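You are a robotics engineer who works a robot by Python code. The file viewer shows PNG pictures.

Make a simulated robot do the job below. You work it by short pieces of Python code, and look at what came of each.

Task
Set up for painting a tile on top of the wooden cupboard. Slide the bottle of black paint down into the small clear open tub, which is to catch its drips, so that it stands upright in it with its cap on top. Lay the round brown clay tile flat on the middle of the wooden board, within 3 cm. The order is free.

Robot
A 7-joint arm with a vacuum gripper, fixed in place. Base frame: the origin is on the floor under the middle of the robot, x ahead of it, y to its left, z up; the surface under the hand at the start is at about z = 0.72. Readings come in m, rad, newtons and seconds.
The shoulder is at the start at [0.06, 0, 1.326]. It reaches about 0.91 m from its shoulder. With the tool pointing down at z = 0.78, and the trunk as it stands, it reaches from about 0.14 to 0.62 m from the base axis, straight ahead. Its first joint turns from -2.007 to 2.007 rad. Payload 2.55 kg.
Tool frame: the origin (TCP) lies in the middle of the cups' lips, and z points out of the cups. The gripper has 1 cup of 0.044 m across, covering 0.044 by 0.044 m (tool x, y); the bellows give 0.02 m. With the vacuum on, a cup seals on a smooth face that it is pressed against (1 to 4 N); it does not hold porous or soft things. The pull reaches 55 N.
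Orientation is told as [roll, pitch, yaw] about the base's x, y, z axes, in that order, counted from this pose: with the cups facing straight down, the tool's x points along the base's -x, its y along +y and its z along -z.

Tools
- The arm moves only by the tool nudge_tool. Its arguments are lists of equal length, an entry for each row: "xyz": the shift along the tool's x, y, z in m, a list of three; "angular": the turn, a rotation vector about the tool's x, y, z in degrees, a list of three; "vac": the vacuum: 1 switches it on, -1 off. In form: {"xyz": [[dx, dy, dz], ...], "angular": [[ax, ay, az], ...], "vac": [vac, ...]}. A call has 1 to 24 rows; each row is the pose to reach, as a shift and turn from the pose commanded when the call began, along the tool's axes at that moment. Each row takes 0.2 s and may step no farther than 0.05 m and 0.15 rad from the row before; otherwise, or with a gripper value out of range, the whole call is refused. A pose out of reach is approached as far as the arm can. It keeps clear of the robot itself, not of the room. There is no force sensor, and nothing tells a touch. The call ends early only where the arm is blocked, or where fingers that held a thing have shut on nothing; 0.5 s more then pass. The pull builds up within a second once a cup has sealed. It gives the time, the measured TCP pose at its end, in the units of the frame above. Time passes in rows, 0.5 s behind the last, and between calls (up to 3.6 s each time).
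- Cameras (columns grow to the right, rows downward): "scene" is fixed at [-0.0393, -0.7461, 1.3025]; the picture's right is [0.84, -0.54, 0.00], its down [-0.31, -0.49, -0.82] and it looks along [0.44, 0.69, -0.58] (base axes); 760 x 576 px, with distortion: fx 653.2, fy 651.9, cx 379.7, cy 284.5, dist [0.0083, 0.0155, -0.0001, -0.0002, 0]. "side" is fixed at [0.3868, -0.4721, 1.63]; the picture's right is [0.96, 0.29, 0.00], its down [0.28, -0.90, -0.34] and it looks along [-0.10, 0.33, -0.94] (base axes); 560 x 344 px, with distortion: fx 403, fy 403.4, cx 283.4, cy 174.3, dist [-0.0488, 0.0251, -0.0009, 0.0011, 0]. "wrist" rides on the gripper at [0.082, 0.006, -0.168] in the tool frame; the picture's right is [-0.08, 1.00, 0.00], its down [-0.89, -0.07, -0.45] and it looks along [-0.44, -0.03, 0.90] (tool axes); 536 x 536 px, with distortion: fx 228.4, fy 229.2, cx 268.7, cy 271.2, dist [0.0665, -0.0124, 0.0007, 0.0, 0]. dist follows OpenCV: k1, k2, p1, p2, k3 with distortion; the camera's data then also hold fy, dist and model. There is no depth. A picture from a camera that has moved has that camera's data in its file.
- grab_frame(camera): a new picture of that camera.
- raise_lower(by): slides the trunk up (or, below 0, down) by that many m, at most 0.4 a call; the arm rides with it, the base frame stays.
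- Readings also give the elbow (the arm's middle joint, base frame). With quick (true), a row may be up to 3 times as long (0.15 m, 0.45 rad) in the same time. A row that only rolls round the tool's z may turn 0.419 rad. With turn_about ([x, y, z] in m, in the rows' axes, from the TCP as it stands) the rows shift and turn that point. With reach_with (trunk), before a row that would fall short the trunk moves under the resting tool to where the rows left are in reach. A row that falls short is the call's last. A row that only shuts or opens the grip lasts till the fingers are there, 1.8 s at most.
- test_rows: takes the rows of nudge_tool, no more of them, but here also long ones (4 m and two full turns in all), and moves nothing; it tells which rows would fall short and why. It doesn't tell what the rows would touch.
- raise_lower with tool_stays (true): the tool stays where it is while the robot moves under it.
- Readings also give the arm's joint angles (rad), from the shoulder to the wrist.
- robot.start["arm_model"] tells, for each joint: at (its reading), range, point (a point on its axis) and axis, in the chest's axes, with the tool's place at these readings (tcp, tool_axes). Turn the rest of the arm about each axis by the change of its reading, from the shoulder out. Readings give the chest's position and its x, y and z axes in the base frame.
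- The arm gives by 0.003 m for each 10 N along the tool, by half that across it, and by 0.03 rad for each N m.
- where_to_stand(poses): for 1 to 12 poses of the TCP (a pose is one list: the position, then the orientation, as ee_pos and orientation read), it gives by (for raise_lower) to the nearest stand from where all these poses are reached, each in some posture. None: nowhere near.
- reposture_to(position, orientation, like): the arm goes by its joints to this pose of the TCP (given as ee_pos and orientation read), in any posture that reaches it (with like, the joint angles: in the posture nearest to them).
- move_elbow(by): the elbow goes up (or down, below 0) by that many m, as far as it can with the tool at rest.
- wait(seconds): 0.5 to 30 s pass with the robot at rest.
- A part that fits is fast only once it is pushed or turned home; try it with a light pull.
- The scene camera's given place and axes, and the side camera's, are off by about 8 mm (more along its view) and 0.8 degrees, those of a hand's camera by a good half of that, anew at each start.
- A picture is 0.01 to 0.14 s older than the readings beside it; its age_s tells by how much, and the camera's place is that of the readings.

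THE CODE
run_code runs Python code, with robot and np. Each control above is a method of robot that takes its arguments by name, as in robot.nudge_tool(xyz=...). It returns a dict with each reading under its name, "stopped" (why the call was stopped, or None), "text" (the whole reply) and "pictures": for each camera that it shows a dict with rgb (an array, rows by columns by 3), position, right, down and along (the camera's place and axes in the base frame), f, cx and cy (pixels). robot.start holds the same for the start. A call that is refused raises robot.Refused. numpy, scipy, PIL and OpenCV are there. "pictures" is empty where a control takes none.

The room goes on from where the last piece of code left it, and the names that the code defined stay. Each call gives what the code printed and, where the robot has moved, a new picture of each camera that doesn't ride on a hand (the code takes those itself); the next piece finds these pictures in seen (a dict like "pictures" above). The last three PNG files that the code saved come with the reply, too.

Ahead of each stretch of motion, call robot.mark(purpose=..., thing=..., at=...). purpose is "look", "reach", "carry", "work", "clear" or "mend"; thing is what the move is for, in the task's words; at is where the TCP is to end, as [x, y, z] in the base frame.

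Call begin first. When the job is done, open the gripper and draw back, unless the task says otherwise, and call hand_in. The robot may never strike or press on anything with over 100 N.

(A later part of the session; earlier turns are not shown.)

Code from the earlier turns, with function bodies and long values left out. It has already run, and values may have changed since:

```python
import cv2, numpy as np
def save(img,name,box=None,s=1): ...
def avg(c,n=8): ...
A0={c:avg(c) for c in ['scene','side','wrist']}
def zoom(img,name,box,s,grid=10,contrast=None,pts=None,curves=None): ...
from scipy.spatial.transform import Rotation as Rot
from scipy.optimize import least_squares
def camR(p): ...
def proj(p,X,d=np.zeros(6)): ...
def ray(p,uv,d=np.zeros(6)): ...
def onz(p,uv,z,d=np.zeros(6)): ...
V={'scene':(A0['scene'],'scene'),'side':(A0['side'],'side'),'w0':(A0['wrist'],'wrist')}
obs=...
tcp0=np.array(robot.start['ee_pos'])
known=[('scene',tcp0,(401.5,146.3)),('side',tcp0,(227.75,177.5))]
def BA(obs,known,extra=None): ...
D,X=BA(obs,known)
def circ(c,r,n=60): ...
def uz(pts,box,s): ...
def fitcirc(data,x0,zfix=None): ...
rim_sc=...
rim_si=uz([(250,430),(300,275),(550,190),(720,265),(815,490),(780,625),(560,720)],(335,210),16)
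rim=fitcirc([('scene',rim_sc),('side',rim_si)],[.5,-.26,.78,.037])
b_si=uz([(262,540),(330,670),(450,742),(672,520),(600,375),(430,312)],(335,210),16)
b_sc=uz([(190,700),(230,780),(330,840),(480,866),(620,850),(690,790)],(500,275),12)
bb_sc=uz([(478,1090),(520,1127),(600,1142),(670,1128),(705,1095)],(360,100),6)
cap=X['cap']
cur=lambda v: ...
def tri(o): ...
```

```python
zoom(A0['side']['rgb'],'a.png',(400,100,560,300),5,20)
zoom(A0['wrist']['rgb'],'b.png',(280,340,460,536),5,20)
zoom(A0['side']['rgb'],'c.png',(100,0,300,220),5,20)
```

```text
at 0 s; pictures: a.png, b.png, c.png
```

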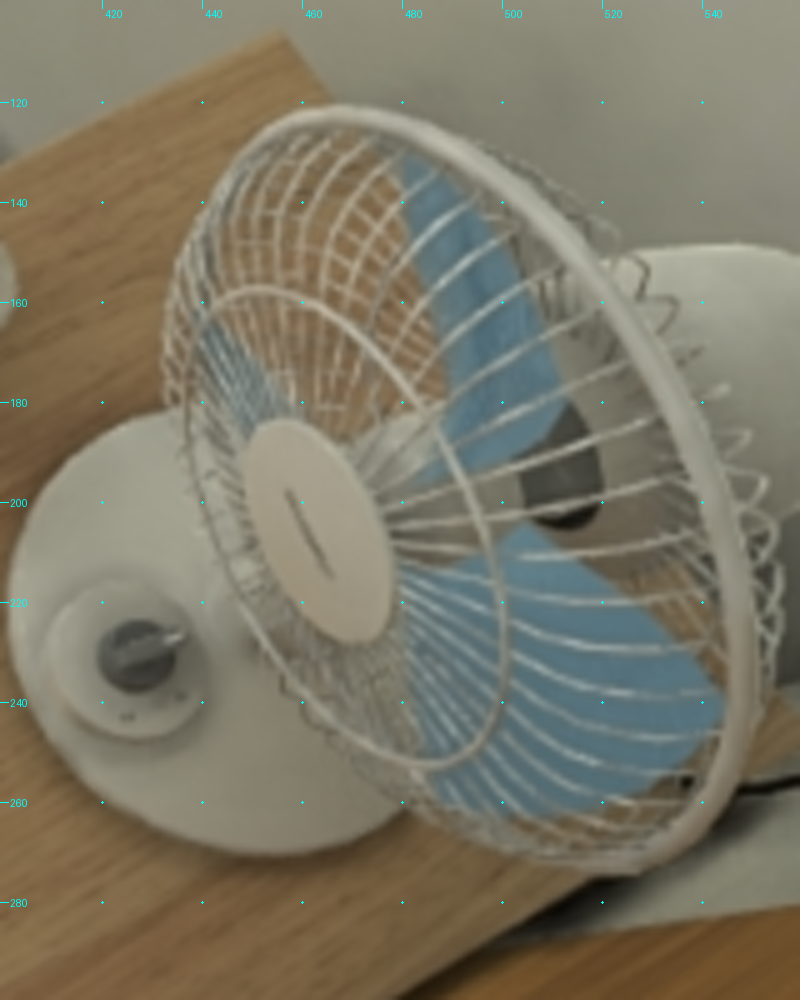

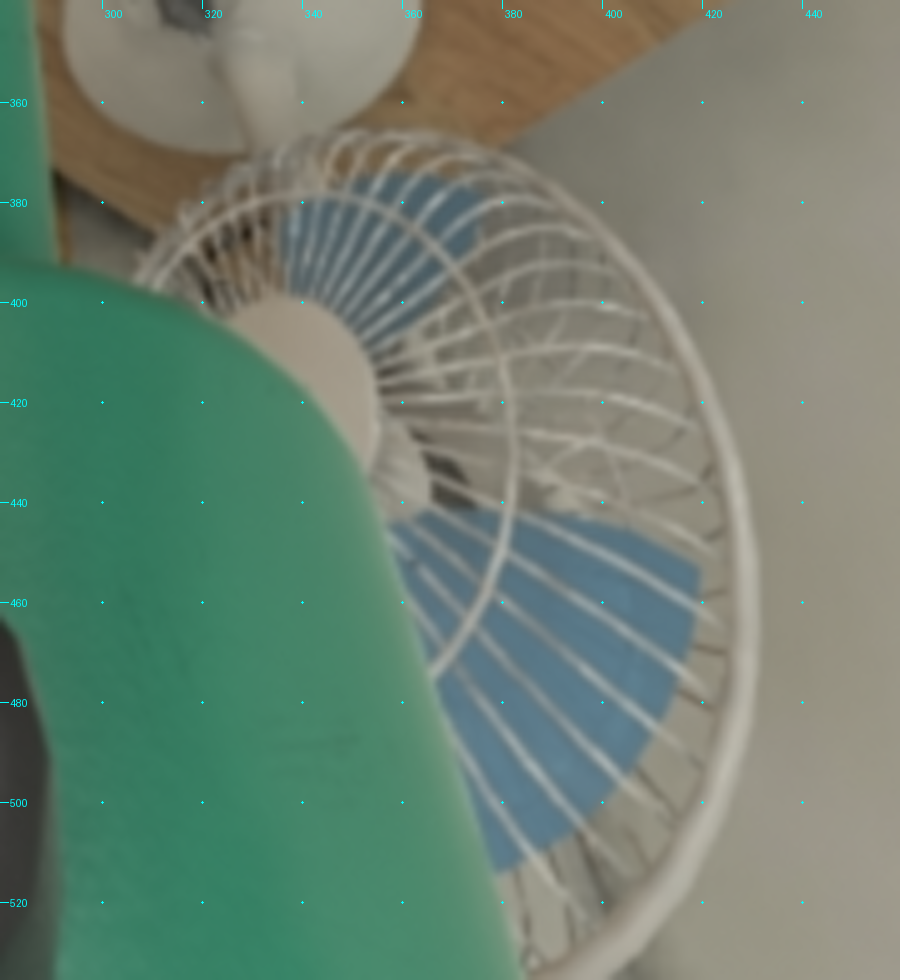

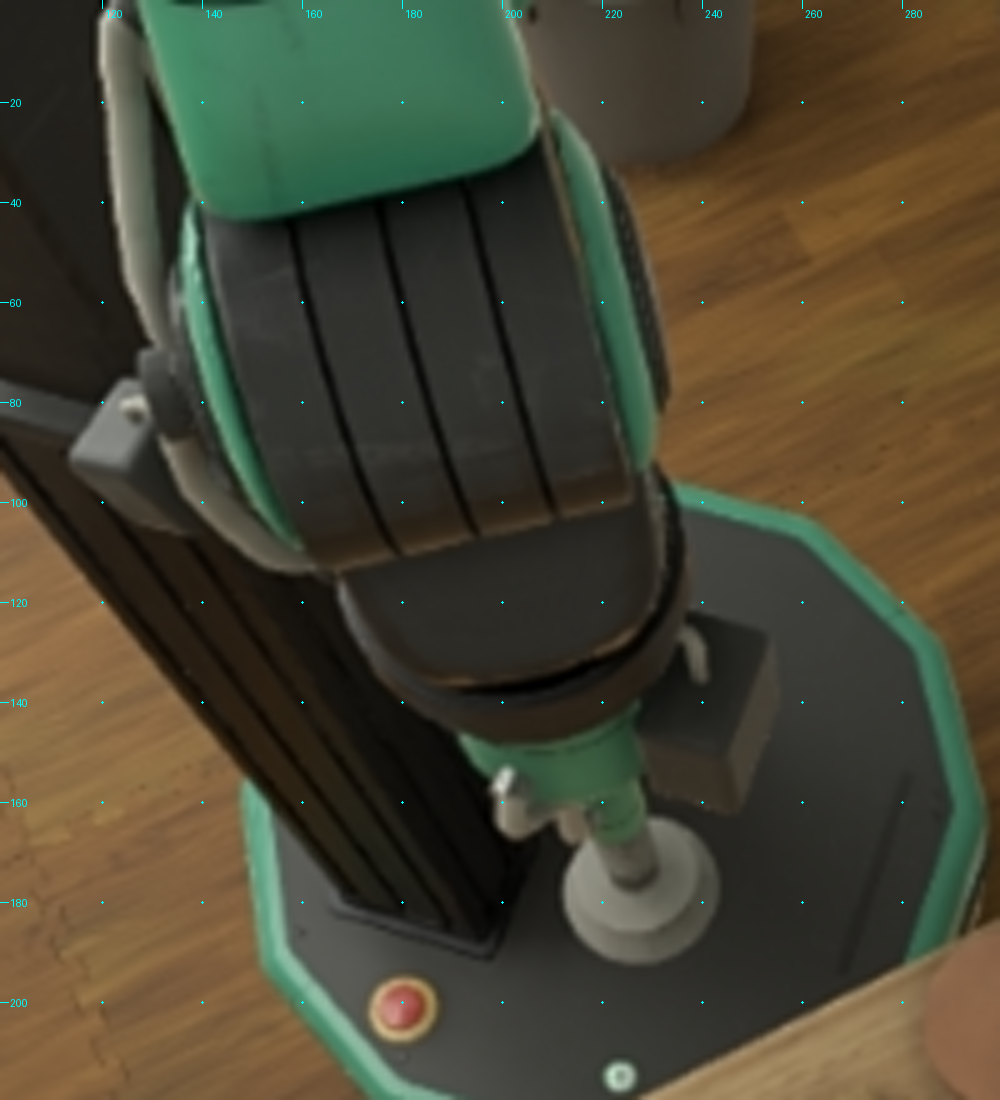

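```python
def ring(x,n=720):
    c=x[:3]; az,el,r=x[3:6]; nn=np.array([np.cos(az)*np.cos(el),np.sin(az)*np.cos(el),np.sin(el)])
    u=np.cross([0,0,1],nn); u/=np.linalg.norm(u); w=np.cross(nn,u); a=np.linspace(0,2*np.pi,n,endpoint=False)
    return c+r*(np.outer(np.cos(a),u)+np.outer(np.sin(a),w))
def fitring(data,x0):
    def res(x):
        r=[]
        for v,uv in data:
            Q=proj(V[v][0],ring(x),D[V[v][1]])
            for q in uv:
                i=np.argmin(((Q-q)**2).sum(1)); t=Q[(i+1)%720]-Q[i-1]; t/=np.linalg.norm(t)
                r.append(t[0]*(q-Q[i])[1]-t[1]*(q-Q[i])[0])
        return r
    s=least_squares(res,x0,x_scale=.01); print(s.x.round(4),np.std(s.fun).round(2)); return s.x
outer=fitring([('scene',uz([(78,330),(110,200),(200,95),(300,45),(420,25),(550,50),(650,120),(705,230),(712,320),(680,440),(600,535),(500,590),(380,612),(250,590),(150,520),(95,430)],(480,0),3)),
('side',uz([(260,140),(340,113),(450,150),(560,240),(660,380),(730,550),(742,700),(700,820),(620,868)],(400,100),5)),
('w0',uz([(560,195),(660,310),(730,470),(745,650),(700,850),(620,950)],(280,340),5))],[.65,-.18,.98,-2.4,0,.135])
inner=fitring([('scene',uz([(167,370),(230,225),(380,171),(530,230),(581,350),(520,490),(370,552),(230,500)],(480,0),3)),
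('side',uz([(187,380),(255,288),(380,355),(480,520),(505,660),(435,768),(300,680)],(400,100),5)),
('w0',uz([(170,260),(310,192),(450,265),(515,440),(480,610)],(280,340),5))],[.62,-.21,.98,-2.4,0,.08])
cage=np.r_[ring(outer),ring(inner)]
mid=(outer+inner)/2; mid[5]=inner[5]+.85*(outer[5]-inner[5]); cage=np.r_[cage,ring(mid)]
for f in np.linspace(0,1,6):
    p=cap[:2]*(1-f)+rim[:2]*f; d=np.linalg.norm(cage[:,:2]-p,axis=1)
    print(p.round(3),[(z,d[cage[:,2]>z].min().round(3)) for z in (.8,1.03,1.06,1.09)])
board=np.mean([X[b] for b in ['B1','B2','B3','B4']],0); print(board)
print(robot.where_to_stand(poses=[[.356,-.2135,.72,0,0,0],[.289,-.375,.73,0,0,0],[.503,-.093,.84,0,0,0],[.503,-.093,.93,0,0,0],[.512,-.258,.84,0,0,0],[.512,-.258,.93,0,0,0]])['text'])
```

```text
[ 0.6551 -0.1868  0.9852 -2.5053  0.0032  0.1322] 0.75
[ 0.6255 -0.2084  0.9854 -2.5124 -0.0028  0.0837] 0.59
[ 0.503 -0.093] [(0.8, np.float64(0.063)), (1.03, np.float64(0.069)), (1.06, np.float64(0.082)), (1.09, np.float64(0.109))]
[ 0.505 -0.126] [(0.8, np.float64(0.068)), (1.03, np.float64(0.07)), (1.06, np.float64(0.077)), (1.09, np.float64(0.097))]
[ 0.507 -0.159] [(0.8, np.float64(0.072)), (1.03, np.float64(0.077)), (1.06, np.float64(0.085)), (1.09, np.float64(0.095))]
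[ 0.508 -0.192] [(0.8, np.float64(0.085)), (1.03, np.float64(0.085)), (1.06, np.float64(0.096)), (1.09, np.float64(0.104))]
[ 0.51  -0.225] [(0.8, np.float64(0.102)), (1.03, np.float64(0.102)), (1.06, np.float64(0.104)), (1.09, np.float64(0.121))]
[ 0.512 -0.258] [(0.8, np.float64(0.12)), (1.03, np.float64(0.12)), (1.06, np.float64(0.12)), (1.09, np.float64(0.139))]
[ 0.28939412 -0.37477832  0.72835897]
by: -0.1
at 0 s; pictures: scene, side
```

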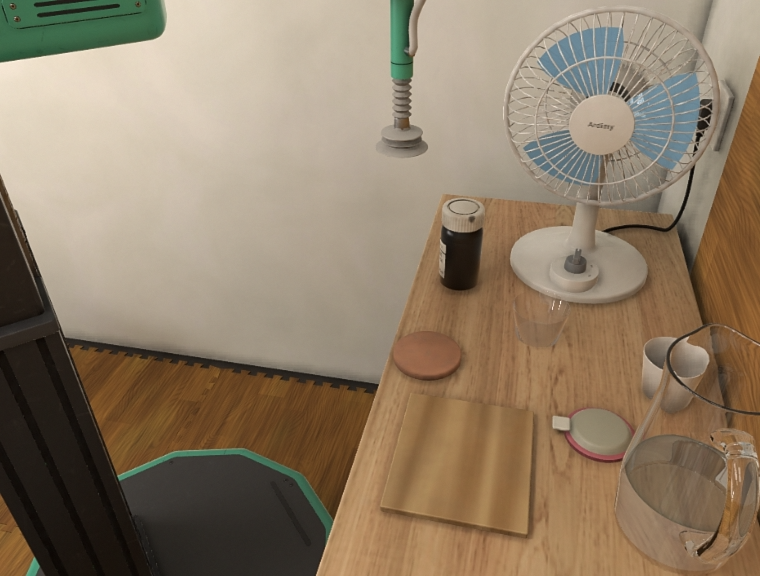

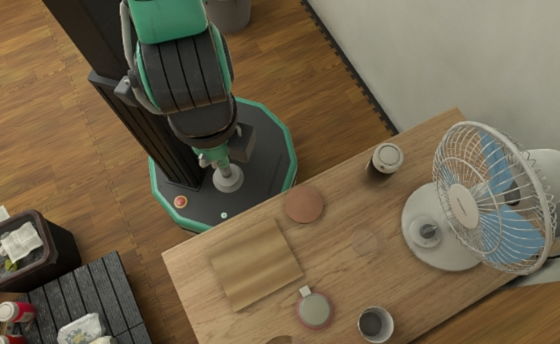

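```python
from scipy.interpolate import CubicSpline
R0=np.diag([-1.,1,-1])
def Rt(yaw): return Rot.from_euler('z',yaw).as_matrix()@R0
cmd={'p':tcp0.copy(),'yaw':0.}
def smooth(pts,it=4):
    pts=np.array(pts,float)
    for _ in range(it):
        if len(pts)<3: break
        q=[pts[0]]
        for a,b in zip(pts[:-1],pts[1:]): q+=[.75*a+.25*b,.25*a+.75*b]
        pts=np.array(q+[pts[-1]])
    return pts
def plan(wps,yaw=None,step=.03,n=None):
    pts=smooth([cmd['p']]+list(wps)); s=np.r_[0,np.cumsum(np.linalg.norm(np.diff(pts,axis=0),axis=1))]
    yaw=cmd['yaw'] if yaw is None else yaw
    n=n or max(2,int(np.ceil(1.35*s[-1]/step)),int(np.ceil(1.35*abs(yaw-cmd['yaw'])/.14)))
    t=np.arange(1,n+1)/n; f=.4*t+.6*(3*t*t-2*t**3)
    return np.array([np.interp(f*s[-1],s,pts[:,k]) for k in range(3)]).T, cmd['yaw']+f*(yaw-cmd['yaw'])
def rows(Pp,Y,vac):
    R=Rt(cmd['yaw'])
    return dict(xyz=((Pp-cmd['p'])@R).round(5).tolist(),angular=[[0,0,float(-np.degrees(y-cmd['yaw']))] for y in Y],vac=list(vac) if hasattr(vac,'__len__') else [vac]*len(Y))
def go(wps,vac,yaw=None,step=.03,n=None,test=False):
    Pp,Y=plan(wps,yaw,step,n); a=rows(Pp,Y,vac)
    if test: print(robot.test_rows(**a)['text']); return Pp
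    r=robot.nudge_tool(**a); cmd['p']=Pp[-1].copy(); cmd['yaw']=Y[-1]
    print(r['text'],'\ncmd',cmd,'stopped',r['stopped']); return r
over=[.356,-.2135,.755]
robot.mark(purpose='reach',thing='round brown clay tile',at=over)
r=robot.raise_lower(by=-.13); print(r['text'])
cmd['p']=cmd['p']+[0,0,-.13]
go([[.356,-.2135,.84],over],-1,step=.04,test=True)
```

```text
time_s: 2.1
ee_pos: [0.2519, -0.3074, 0.9486]
orientation: [0.001, 0.0, 0.001]
joint angles: [1.012, 0.316, 0.19, 2.042, 0.0, 0.592, -1.012]
elbow: [0.1437, -0.131, 1.4648]
trunk travel left (down, up): [-0.748, 0.242]
chest position: [-0.0002, -0.0007, 1.1955]
chest axes: [[1.0, 0.0, 0.0], [0.0, 1.0, 0.0001], [0.0, -0.0001, 1.0]]
every row is in reach
at 2 s; pictures: scene, side
```

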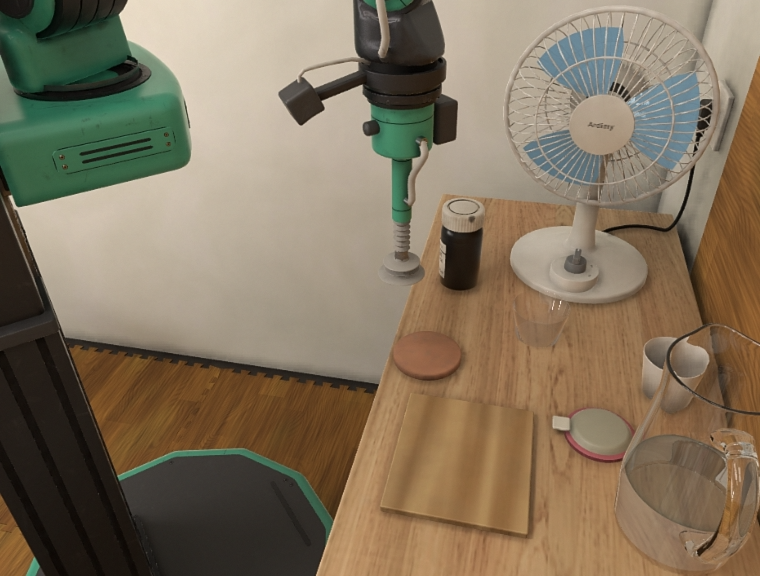

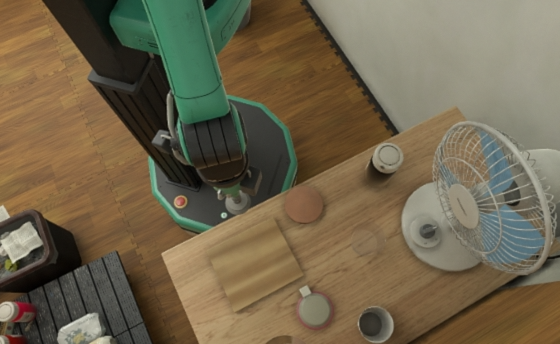

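```python
A1={c:avg(c) for c in ['scene','side','wrist']}; r1=r
cmd['p']=np.array([.2519,-.3072,.949])
robot.mark(purpose='reach',thing='round brown clay tile',at=over)
r2=go([[.356,-.2135,.84],over],-1,step=.04)
A2={c:avg(c) for c in ['scene','side','wrist']}
t2=np.array(r2['ee_pos'])
zoom(A2['wrist']['rgb'],'a.png',(0,0,536,536),2,40,pts=proj(A2['wrist'],np.array(list(X.values())),D['wrist']),curves=[proj(A2['wrist'],circ(X['tile'],.044),D['wrist'])])
zoom(A2['scene']['rgb'],'b.png',(380,300,480,390),10,10,curves=[proj(A0['scene'],circ(t2,.022),D['scene'])])
zoom(A1['scene']['rgb'],'c.png',(260,0,480,300),4,20,curves=[proj(A0['scene'],circ(np.array(r1['ee_pos'])+[0,0,h],rr),D['scene']) for h,rr in [(0,.022),(.2,.035),(.13,.028)]])
```

```text
time_s: 4.4
ee_pos: [0.3559, -0.2128, 0.7555]
orientation: [0.001, 0.001, 0.001]
joint angles: [0.625, 0.796, 0.38, 1.777, 0.0, 0.19, -0.625]
elbow: [0.2809, -0.1591, 1.3313]
joints allow a turn about the tool's z of: [3.491, -2.269]
trunk travel left (down, up): [-0.748, 0.242]
chest position: [0.0005, 0.0001, 1.195]
chest axes: [[1.0, 0.0, -0.0008], [0.0, 1.0, 0.0], [0.0008, 0.0, 1.0]] 
cmd {'p': array([ 0.356 , -0.2135,  0.755 ]), 'yaw': np.float64(0.0)} stopped None
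at 4 s; pictures: scene, side, a.png, b.png, c.png
```

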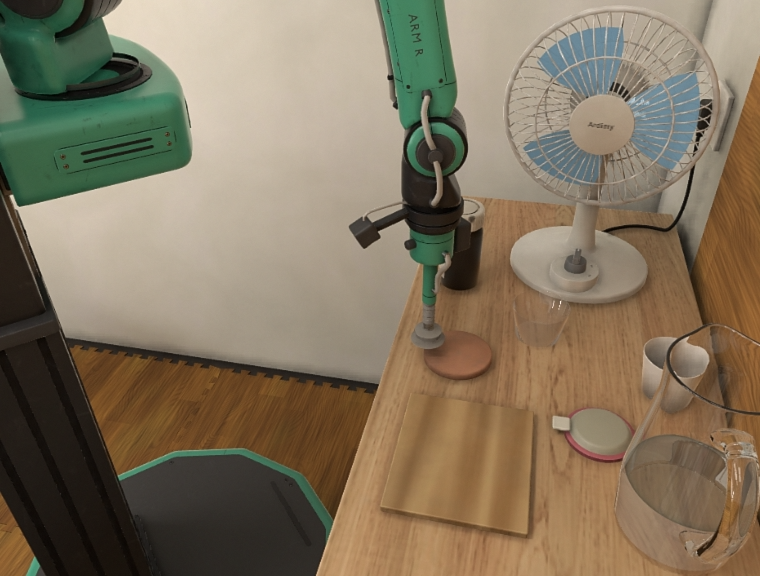

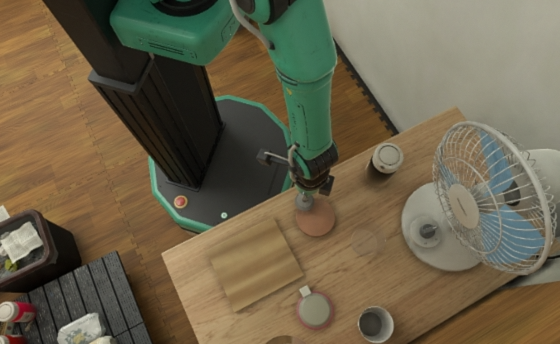

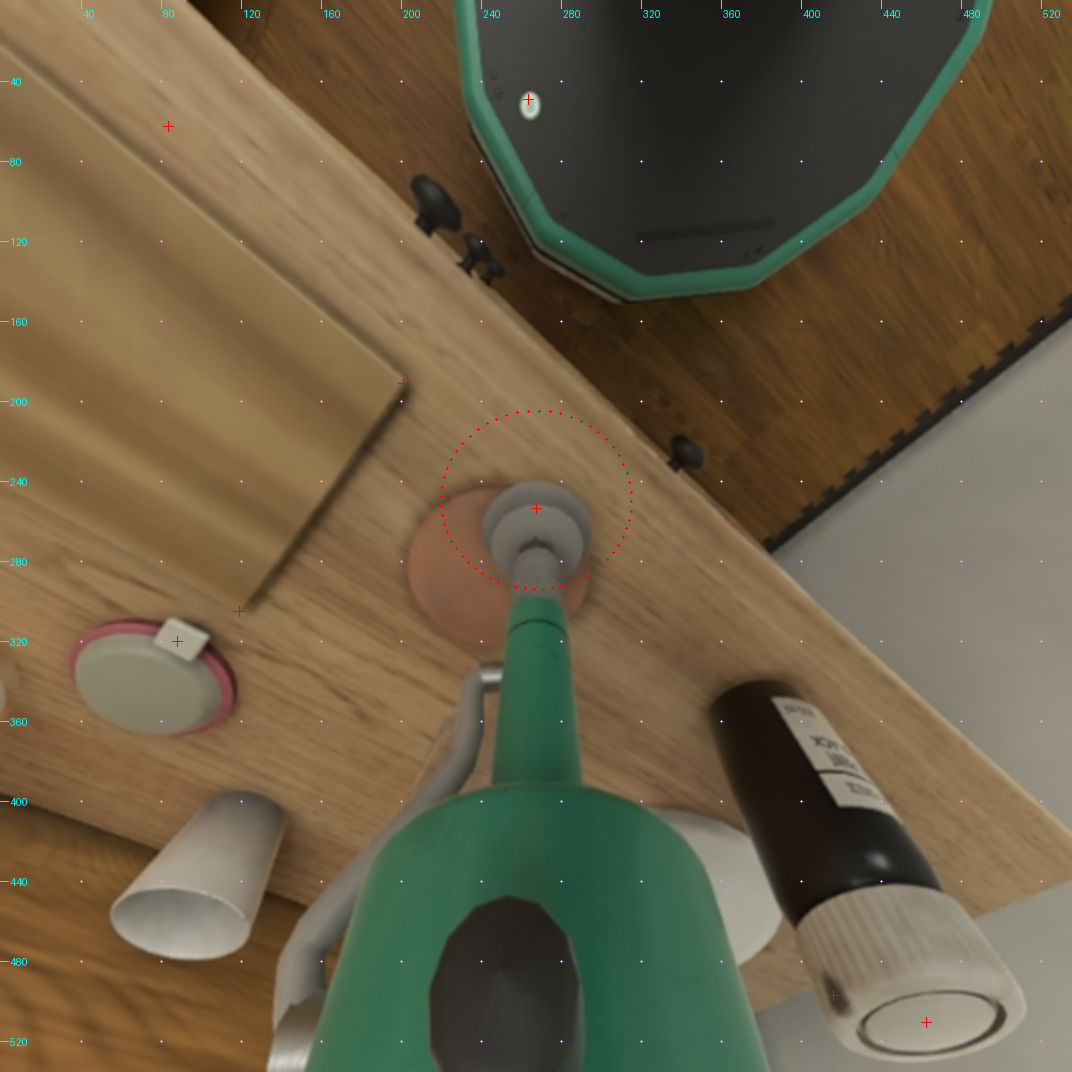

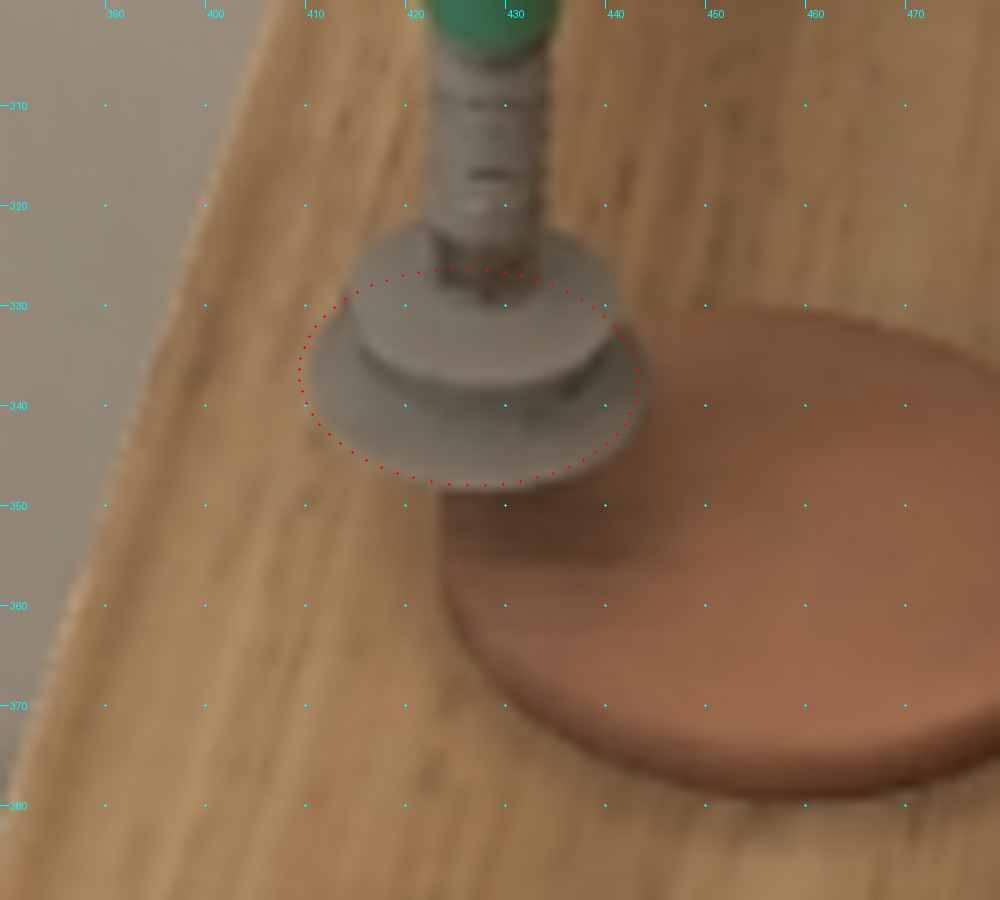

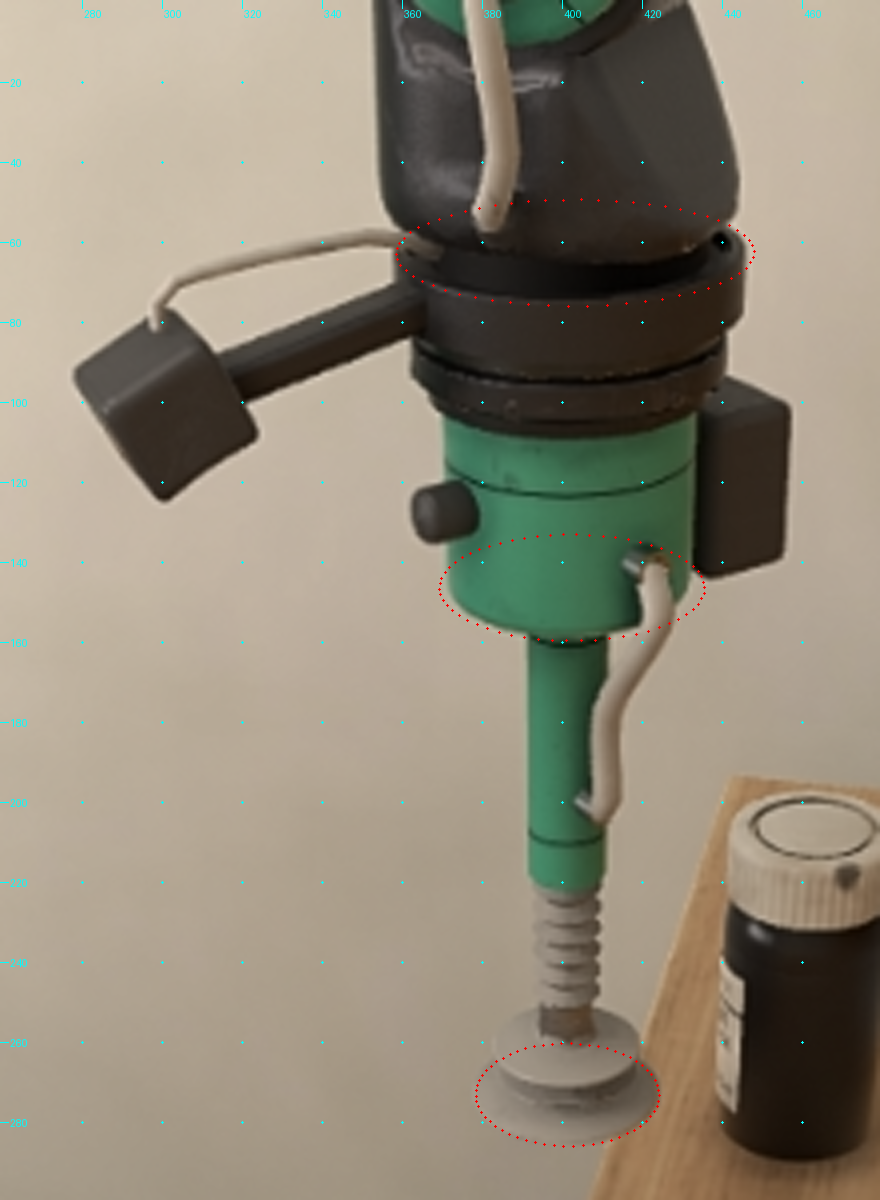

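```python
V['w1']=(A1['wrist'],'wrist'); V['w2']=(A2['wrist'],'wrist')
zoom(A2['wrist']['rgb'],'a.png',(20,160,320,380),4,20)
zoom(A1['wrist']['rgb'],'b.png',(140,70,500,420),3,20)
df=np.abs(A2['scene']['rgb']-A0['scene']['rgb'])*4
zoom(np.concatenate([A2['scene']['rgb'][180:560,360:760],df[180:560,360:760]],1),'c.png',(0,0,800,380),2,20)
```

```text
at 4 s; pictures: a.png, b.png, c.png
```

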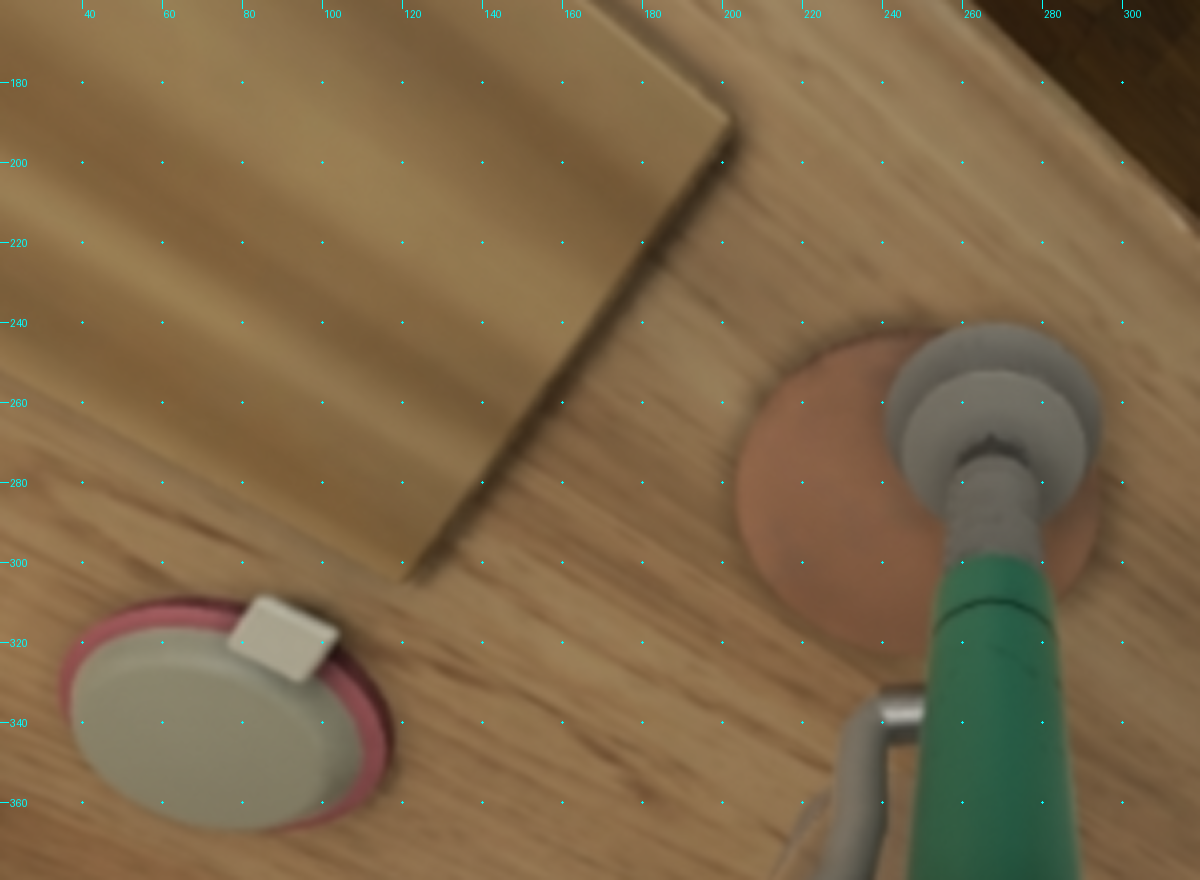

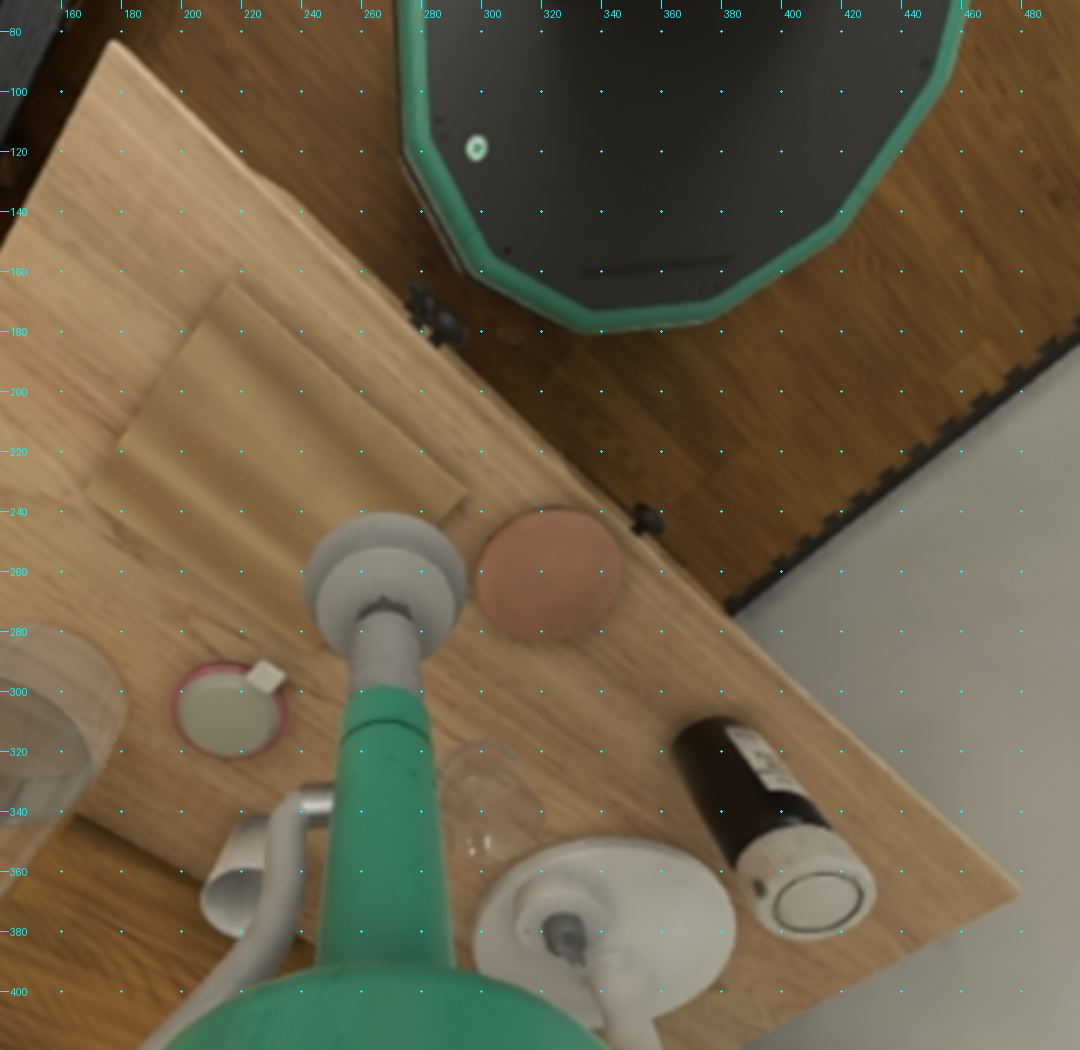

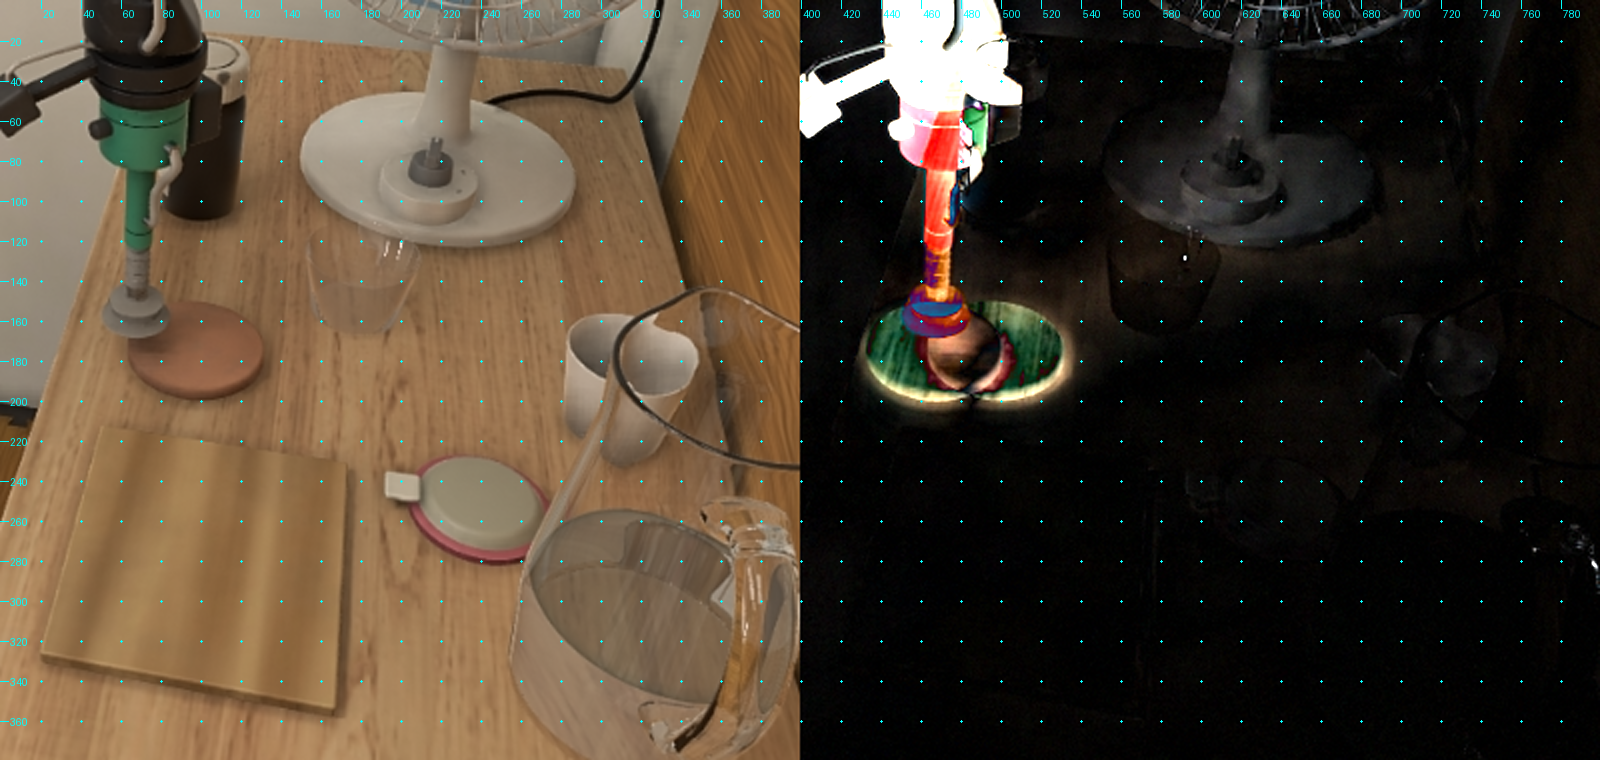

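```python
u1=lambda p:tuple(uz([p],(140,70),3)[0]); u2=lambda p:tuple(uz([p],(20,160),4)[0])
for n,p in {'C1':(112,39),'C2':(1024,890),'B1':(229,281),'B2':(467,492),'B4':(84,490),'tile':(549,574),'cap':(818,902),'dot':(759,888),'tab':(265,677),'light':(476.5,148)}.items(): obs[n]['w1']=u1(p)
for n,p in {'B2':(733,121),'B3':(402,581),'tab':(284,639)}.items(): obs[n]['w2']=u2(p)
obs['cap']['w2']=(465.3,510.8); obs['dot']['w2']=(417,497); obs['light']['w2']=(264.5,52)
known=[('scene',np.array([.2519,-.307,1.0785]),(401.5,146.3)),('side',np.array([.2519,-.307,1.0785]),(227.75,177.5)),('scene',(t2+cmd['p'])/2,(427.6,337.2)),('scene',np.array([.2519,-.3073,.9488]),(401.8,272.5)),
('w0',tcp0,(267.9,265.9))]
print(proj(A0['wrist'],tcp0,D['wrist']))
D,X=BA(obs,known)
tl=fitcirc([('w2',uz([(737,490),(760,410),(830,352),(910,336),(765,580),(850,640),(1098,500),(1075,585)],(20,160),4))],[.39,-.235,.728,.043],X['tile'][2]-.002)
print(onz(A2['scene'],[(458,352.2)],X['tile'][2],D['scene']))
```

```text
[[268.54205062 266.30784148]]
cost 35.678854343995006 dof 75
scene [-0.003  -0.0019  0.0027  0.0014 -0.0117  0.0114]
side [ 0.001  -0.0014 -0.0033 -0.0005 -0.0007  0.0003]
wrist [ 0.0004  0.0027 -0.0007 -0.0018  0.0028  0.0014]
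C1 [ 0.0784 -0.4166  0.7161] [0.0013 0.0013 0.0027] {'w0': [-0.9, -0.3], 'side': [-0.0, -0.1], 'w1': [0.6, 0.2]}
C2 [0.6618 0.1622 0.716 ] [0.0028 0.0029 0.0027] {'w0': [0.4, -0.0], 'side': [-0.3, -0.3], 'scene': [-0.0, 0.4], 'w1': [-0.3, 0.7]}
B1 [ 0.177  -0.3808  0.7261] [0.001  0.001  0.0015] {'w0': [-0.3, 0.4], 'side': [-0.4, -0.4], 'scene': [0.0, 0.3], 'w1': [0.4, 0.1]}
B2 [ 0.2973 -0.2618  0.7258] [0.0008 0.0008 0.0014] {'w0': [0.4, -1.3], 'side': [-0.1, -0.6], 'scene': [0.8, -0.2], 'w1': [-0.0, -0.1], 'w2': [-0.1, 0.1]}
B3 [ 0.4009 -0.3675  0.7264] [0.0011 0.0009 0.0014] {'side': [0.3, 0.5], 'scene': [-0.0, -0.2], 'w2': [0.0, -0.3]}
B4 [ 0.2809 -0.4864  0.7258] [0.0013 0.001  0.0016] {'w0': [-0.5, -0.3], 'side': [-0.1, 0.2], 'scene': [-0.4, 0.0], 'w1': [0.1, 0.9]}
tile [ 0.3556 -0.2121  0.7266] [0.0012 0.0012 0.002 ] {'w0': [-0.1, 0.3], 'side': [-0.1, -0.0], 'scene': [-0.5, 0.3], 'w1': [-0.1, 0.6]}
cap [ 0.5031 -0.0916  0.8496] [0.0014 0.0011 0.0013] {'w0': [0.4, -0.1], 'side': [0.1, 0.2], 'scene': [-0.2, -0.4], 'w1': [-0.0, -0.2], 'w2': [-0.2, 0.0]}
dot [ 0.4956 -0.1214  0.8455] [0.0014 0.0011 0.0013] {'w0': [-0.0, -0.1], 'side': [0.0, 0.3], 'scene': [0.3, -0.1], 'w1': [-0.1, -0.3], 'w2': [0.2, 0.0]}
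tab [ 0.4138 -0.4     0.7297] [0.0011 0.0009 0.0014] {'w0': [0.1, 0.1], 'side': [0.2, -0.1], 'scene': [-0.0, 0.2], 'w1': [0.3, 0.1], 'w2': [-0.2, -0.1]}
light [ 0.082  -0.1981  0.249 ] [0.0022 0.0019 0.0072] {'w0': [-0.1, -0.1], 'side': [0.2, 0.3], 'w1': [-0.0, 0.3], 'w2': [0.2, -0.2]}
red [-0.0821 -0.1978  0.2597] [0.0077 0.0045 0.0268] {'w0': [-0.0, -0.0], 'side': [0.1, -0.0]}
scene [0.4 0.1]
side [0.2 0. ]
scene [-0.3 -0.4]
scene [-0.2 -0.1]
w0 [-0.  -0.1]
[ 0.3923 -0.2346  0.7277  0.046 ] 0.38
[[ 0.39215523 -0.23396138  0.72656876]]
at 4 s; pictures: none, as the robot has not moved
```

```python
tp=[.3922,-.2343,.7205]
robot.mark(purpose='reach',thing='round brown clay tile',at=tp)
r=go([[.3922,-.2343,.752],[.3922,-.2343,.738],tp],[-1,-1,-1,-1,1,1,1,1],n=8)
A3={c:avg(c,4) for c in ['scene','wrist']}
zoom(A3['wrist']['rgb'],'a.png',(180,180,360,360),5,20)
zoom(A3['scene']['rgb'],'b.png',(410,300,510,390),10,10,curves=[proj(A0['scene'],circ(r['ee_pos'],.022),D['scene'])])
```

```text
time_s: 6.5
ee_pos: [0.3925, -0.2334, 0.73]
orientation: [-0.005, -0.002, 0.001]
joint angles: [0.613, 0.96, 0.332, 1.571, -0.003, 0.281, -0.611]
elbow: [0.2954, -0.1665, 1.2952]
joints allow a turn about the tool's z of: [3.491, -2.269]
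trunk travel left (down, up): [-0.748, 0.242]
chest position: [-0.0055, 0.0035, 1.1955]
chest axes: [[1.0, 0.0, 0.0046], [0.0, 1.0, -0.0033], [-0.0046, 0.0033, 1.0]] 
cmd {'p': array([ 0.3922, -0.2343,  0.7205]), 'yaw': np.float64(0.0)} stopped None
at 6 s; pictures: scene, side, a.png, b.png
```

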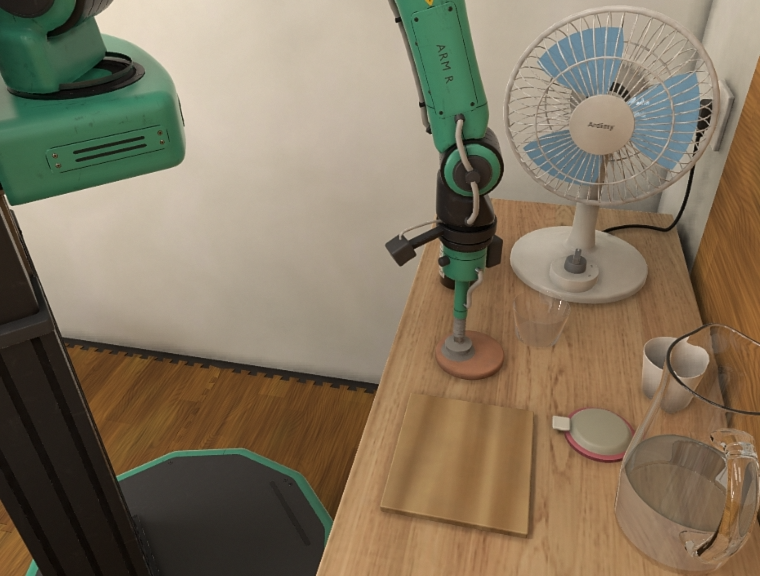

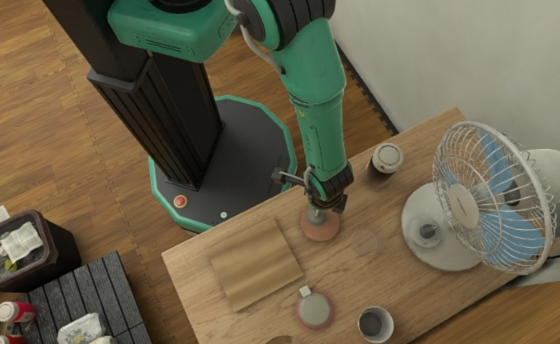

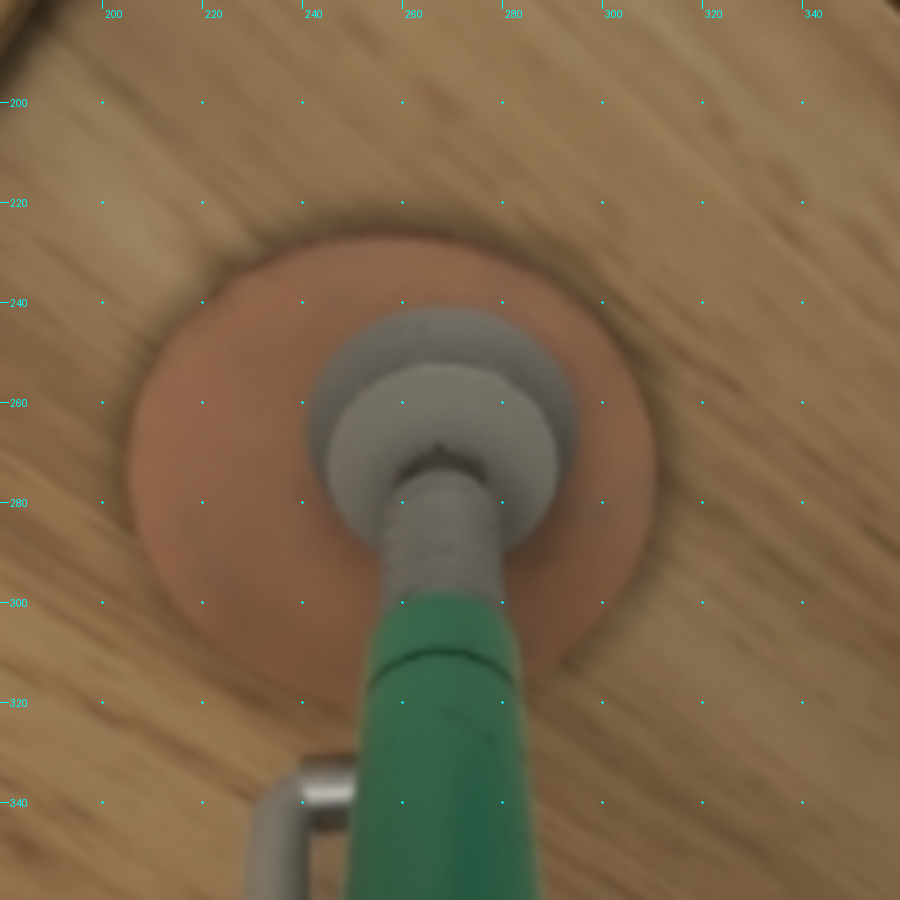

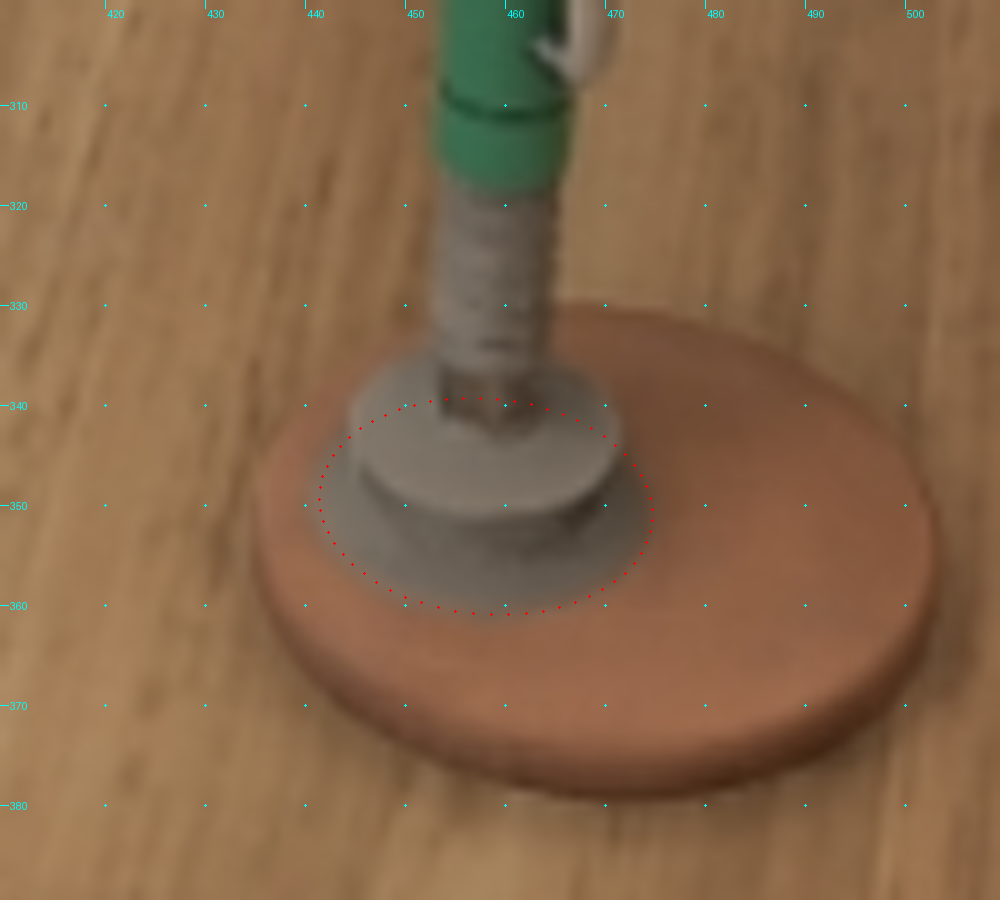

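```python
V['w3']=(A3['wrist'],'wrist'); t3=np.array(r['ee_pos'])
tl=fitcirc([('w3',uz([(128,470),(160,350),(250,268),(390,236),(540,280),(630,375),(657,470),(620,600),(170,600),(280,685)],(180,180),5))],[.40,-.24,.728,.046],.728)
off=tl[:2]-t3[:2]; print(off)
board=np.mean([X[b] for b in ['B1','B2','B3','B4']],0); print(board)
dst=np.r_[board[:2]-off,.740]
robot.mark(purpose='carry',thing='round brown clay tile',at=dst.tolist())
r=go([[.3922,-.2343,.76],[.380,-.249,.772]],1,n=5)
A4={c:avg(c,4) for c in ['scene','wrist']}
zoom(A4['wrist']['rgb'],'a.png',(180,180,360,360),5,20)
zoom(A4['scene']['rgb'],'b.png',(370,270,560,550),4,20)
```

```text
[ 0.4048 -0.2427  0.728   0.0451] 0.27
[ 0.01229742 -0.0093153 ]
[ 0.2890389  -0.3741242   0.72604486]
time_s: 8.5
ee_pos: [0.3794, -0.2476, 0.7702]
orientation: [0.0, 0.003, 0.001]
joint angles: [0.66, 0.831, 0.328, 1.662, -0.002, 0.325, -0.66]
elbow: [0.2776, -0.1667, 1.3285]
joints allow a turn about the tool's z of: [3.665, -2.269]
trunk travel left (down, up): [-0.748, 0.242]
chest position: [-0.0015, 0.0018, 1.1957]
chest axes: [[1.0, 0.0, 0.0019], [0.0, 1.0, -0.0017], [-0.0019, 0.0017, 1.0]] 
cmd {'p': array([ 0.38 , -0.249,  0.772]), 'yaw': np.float64(0.0)} stopped None
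at 9 s; pictures: scene, side, a.png, b.png
```

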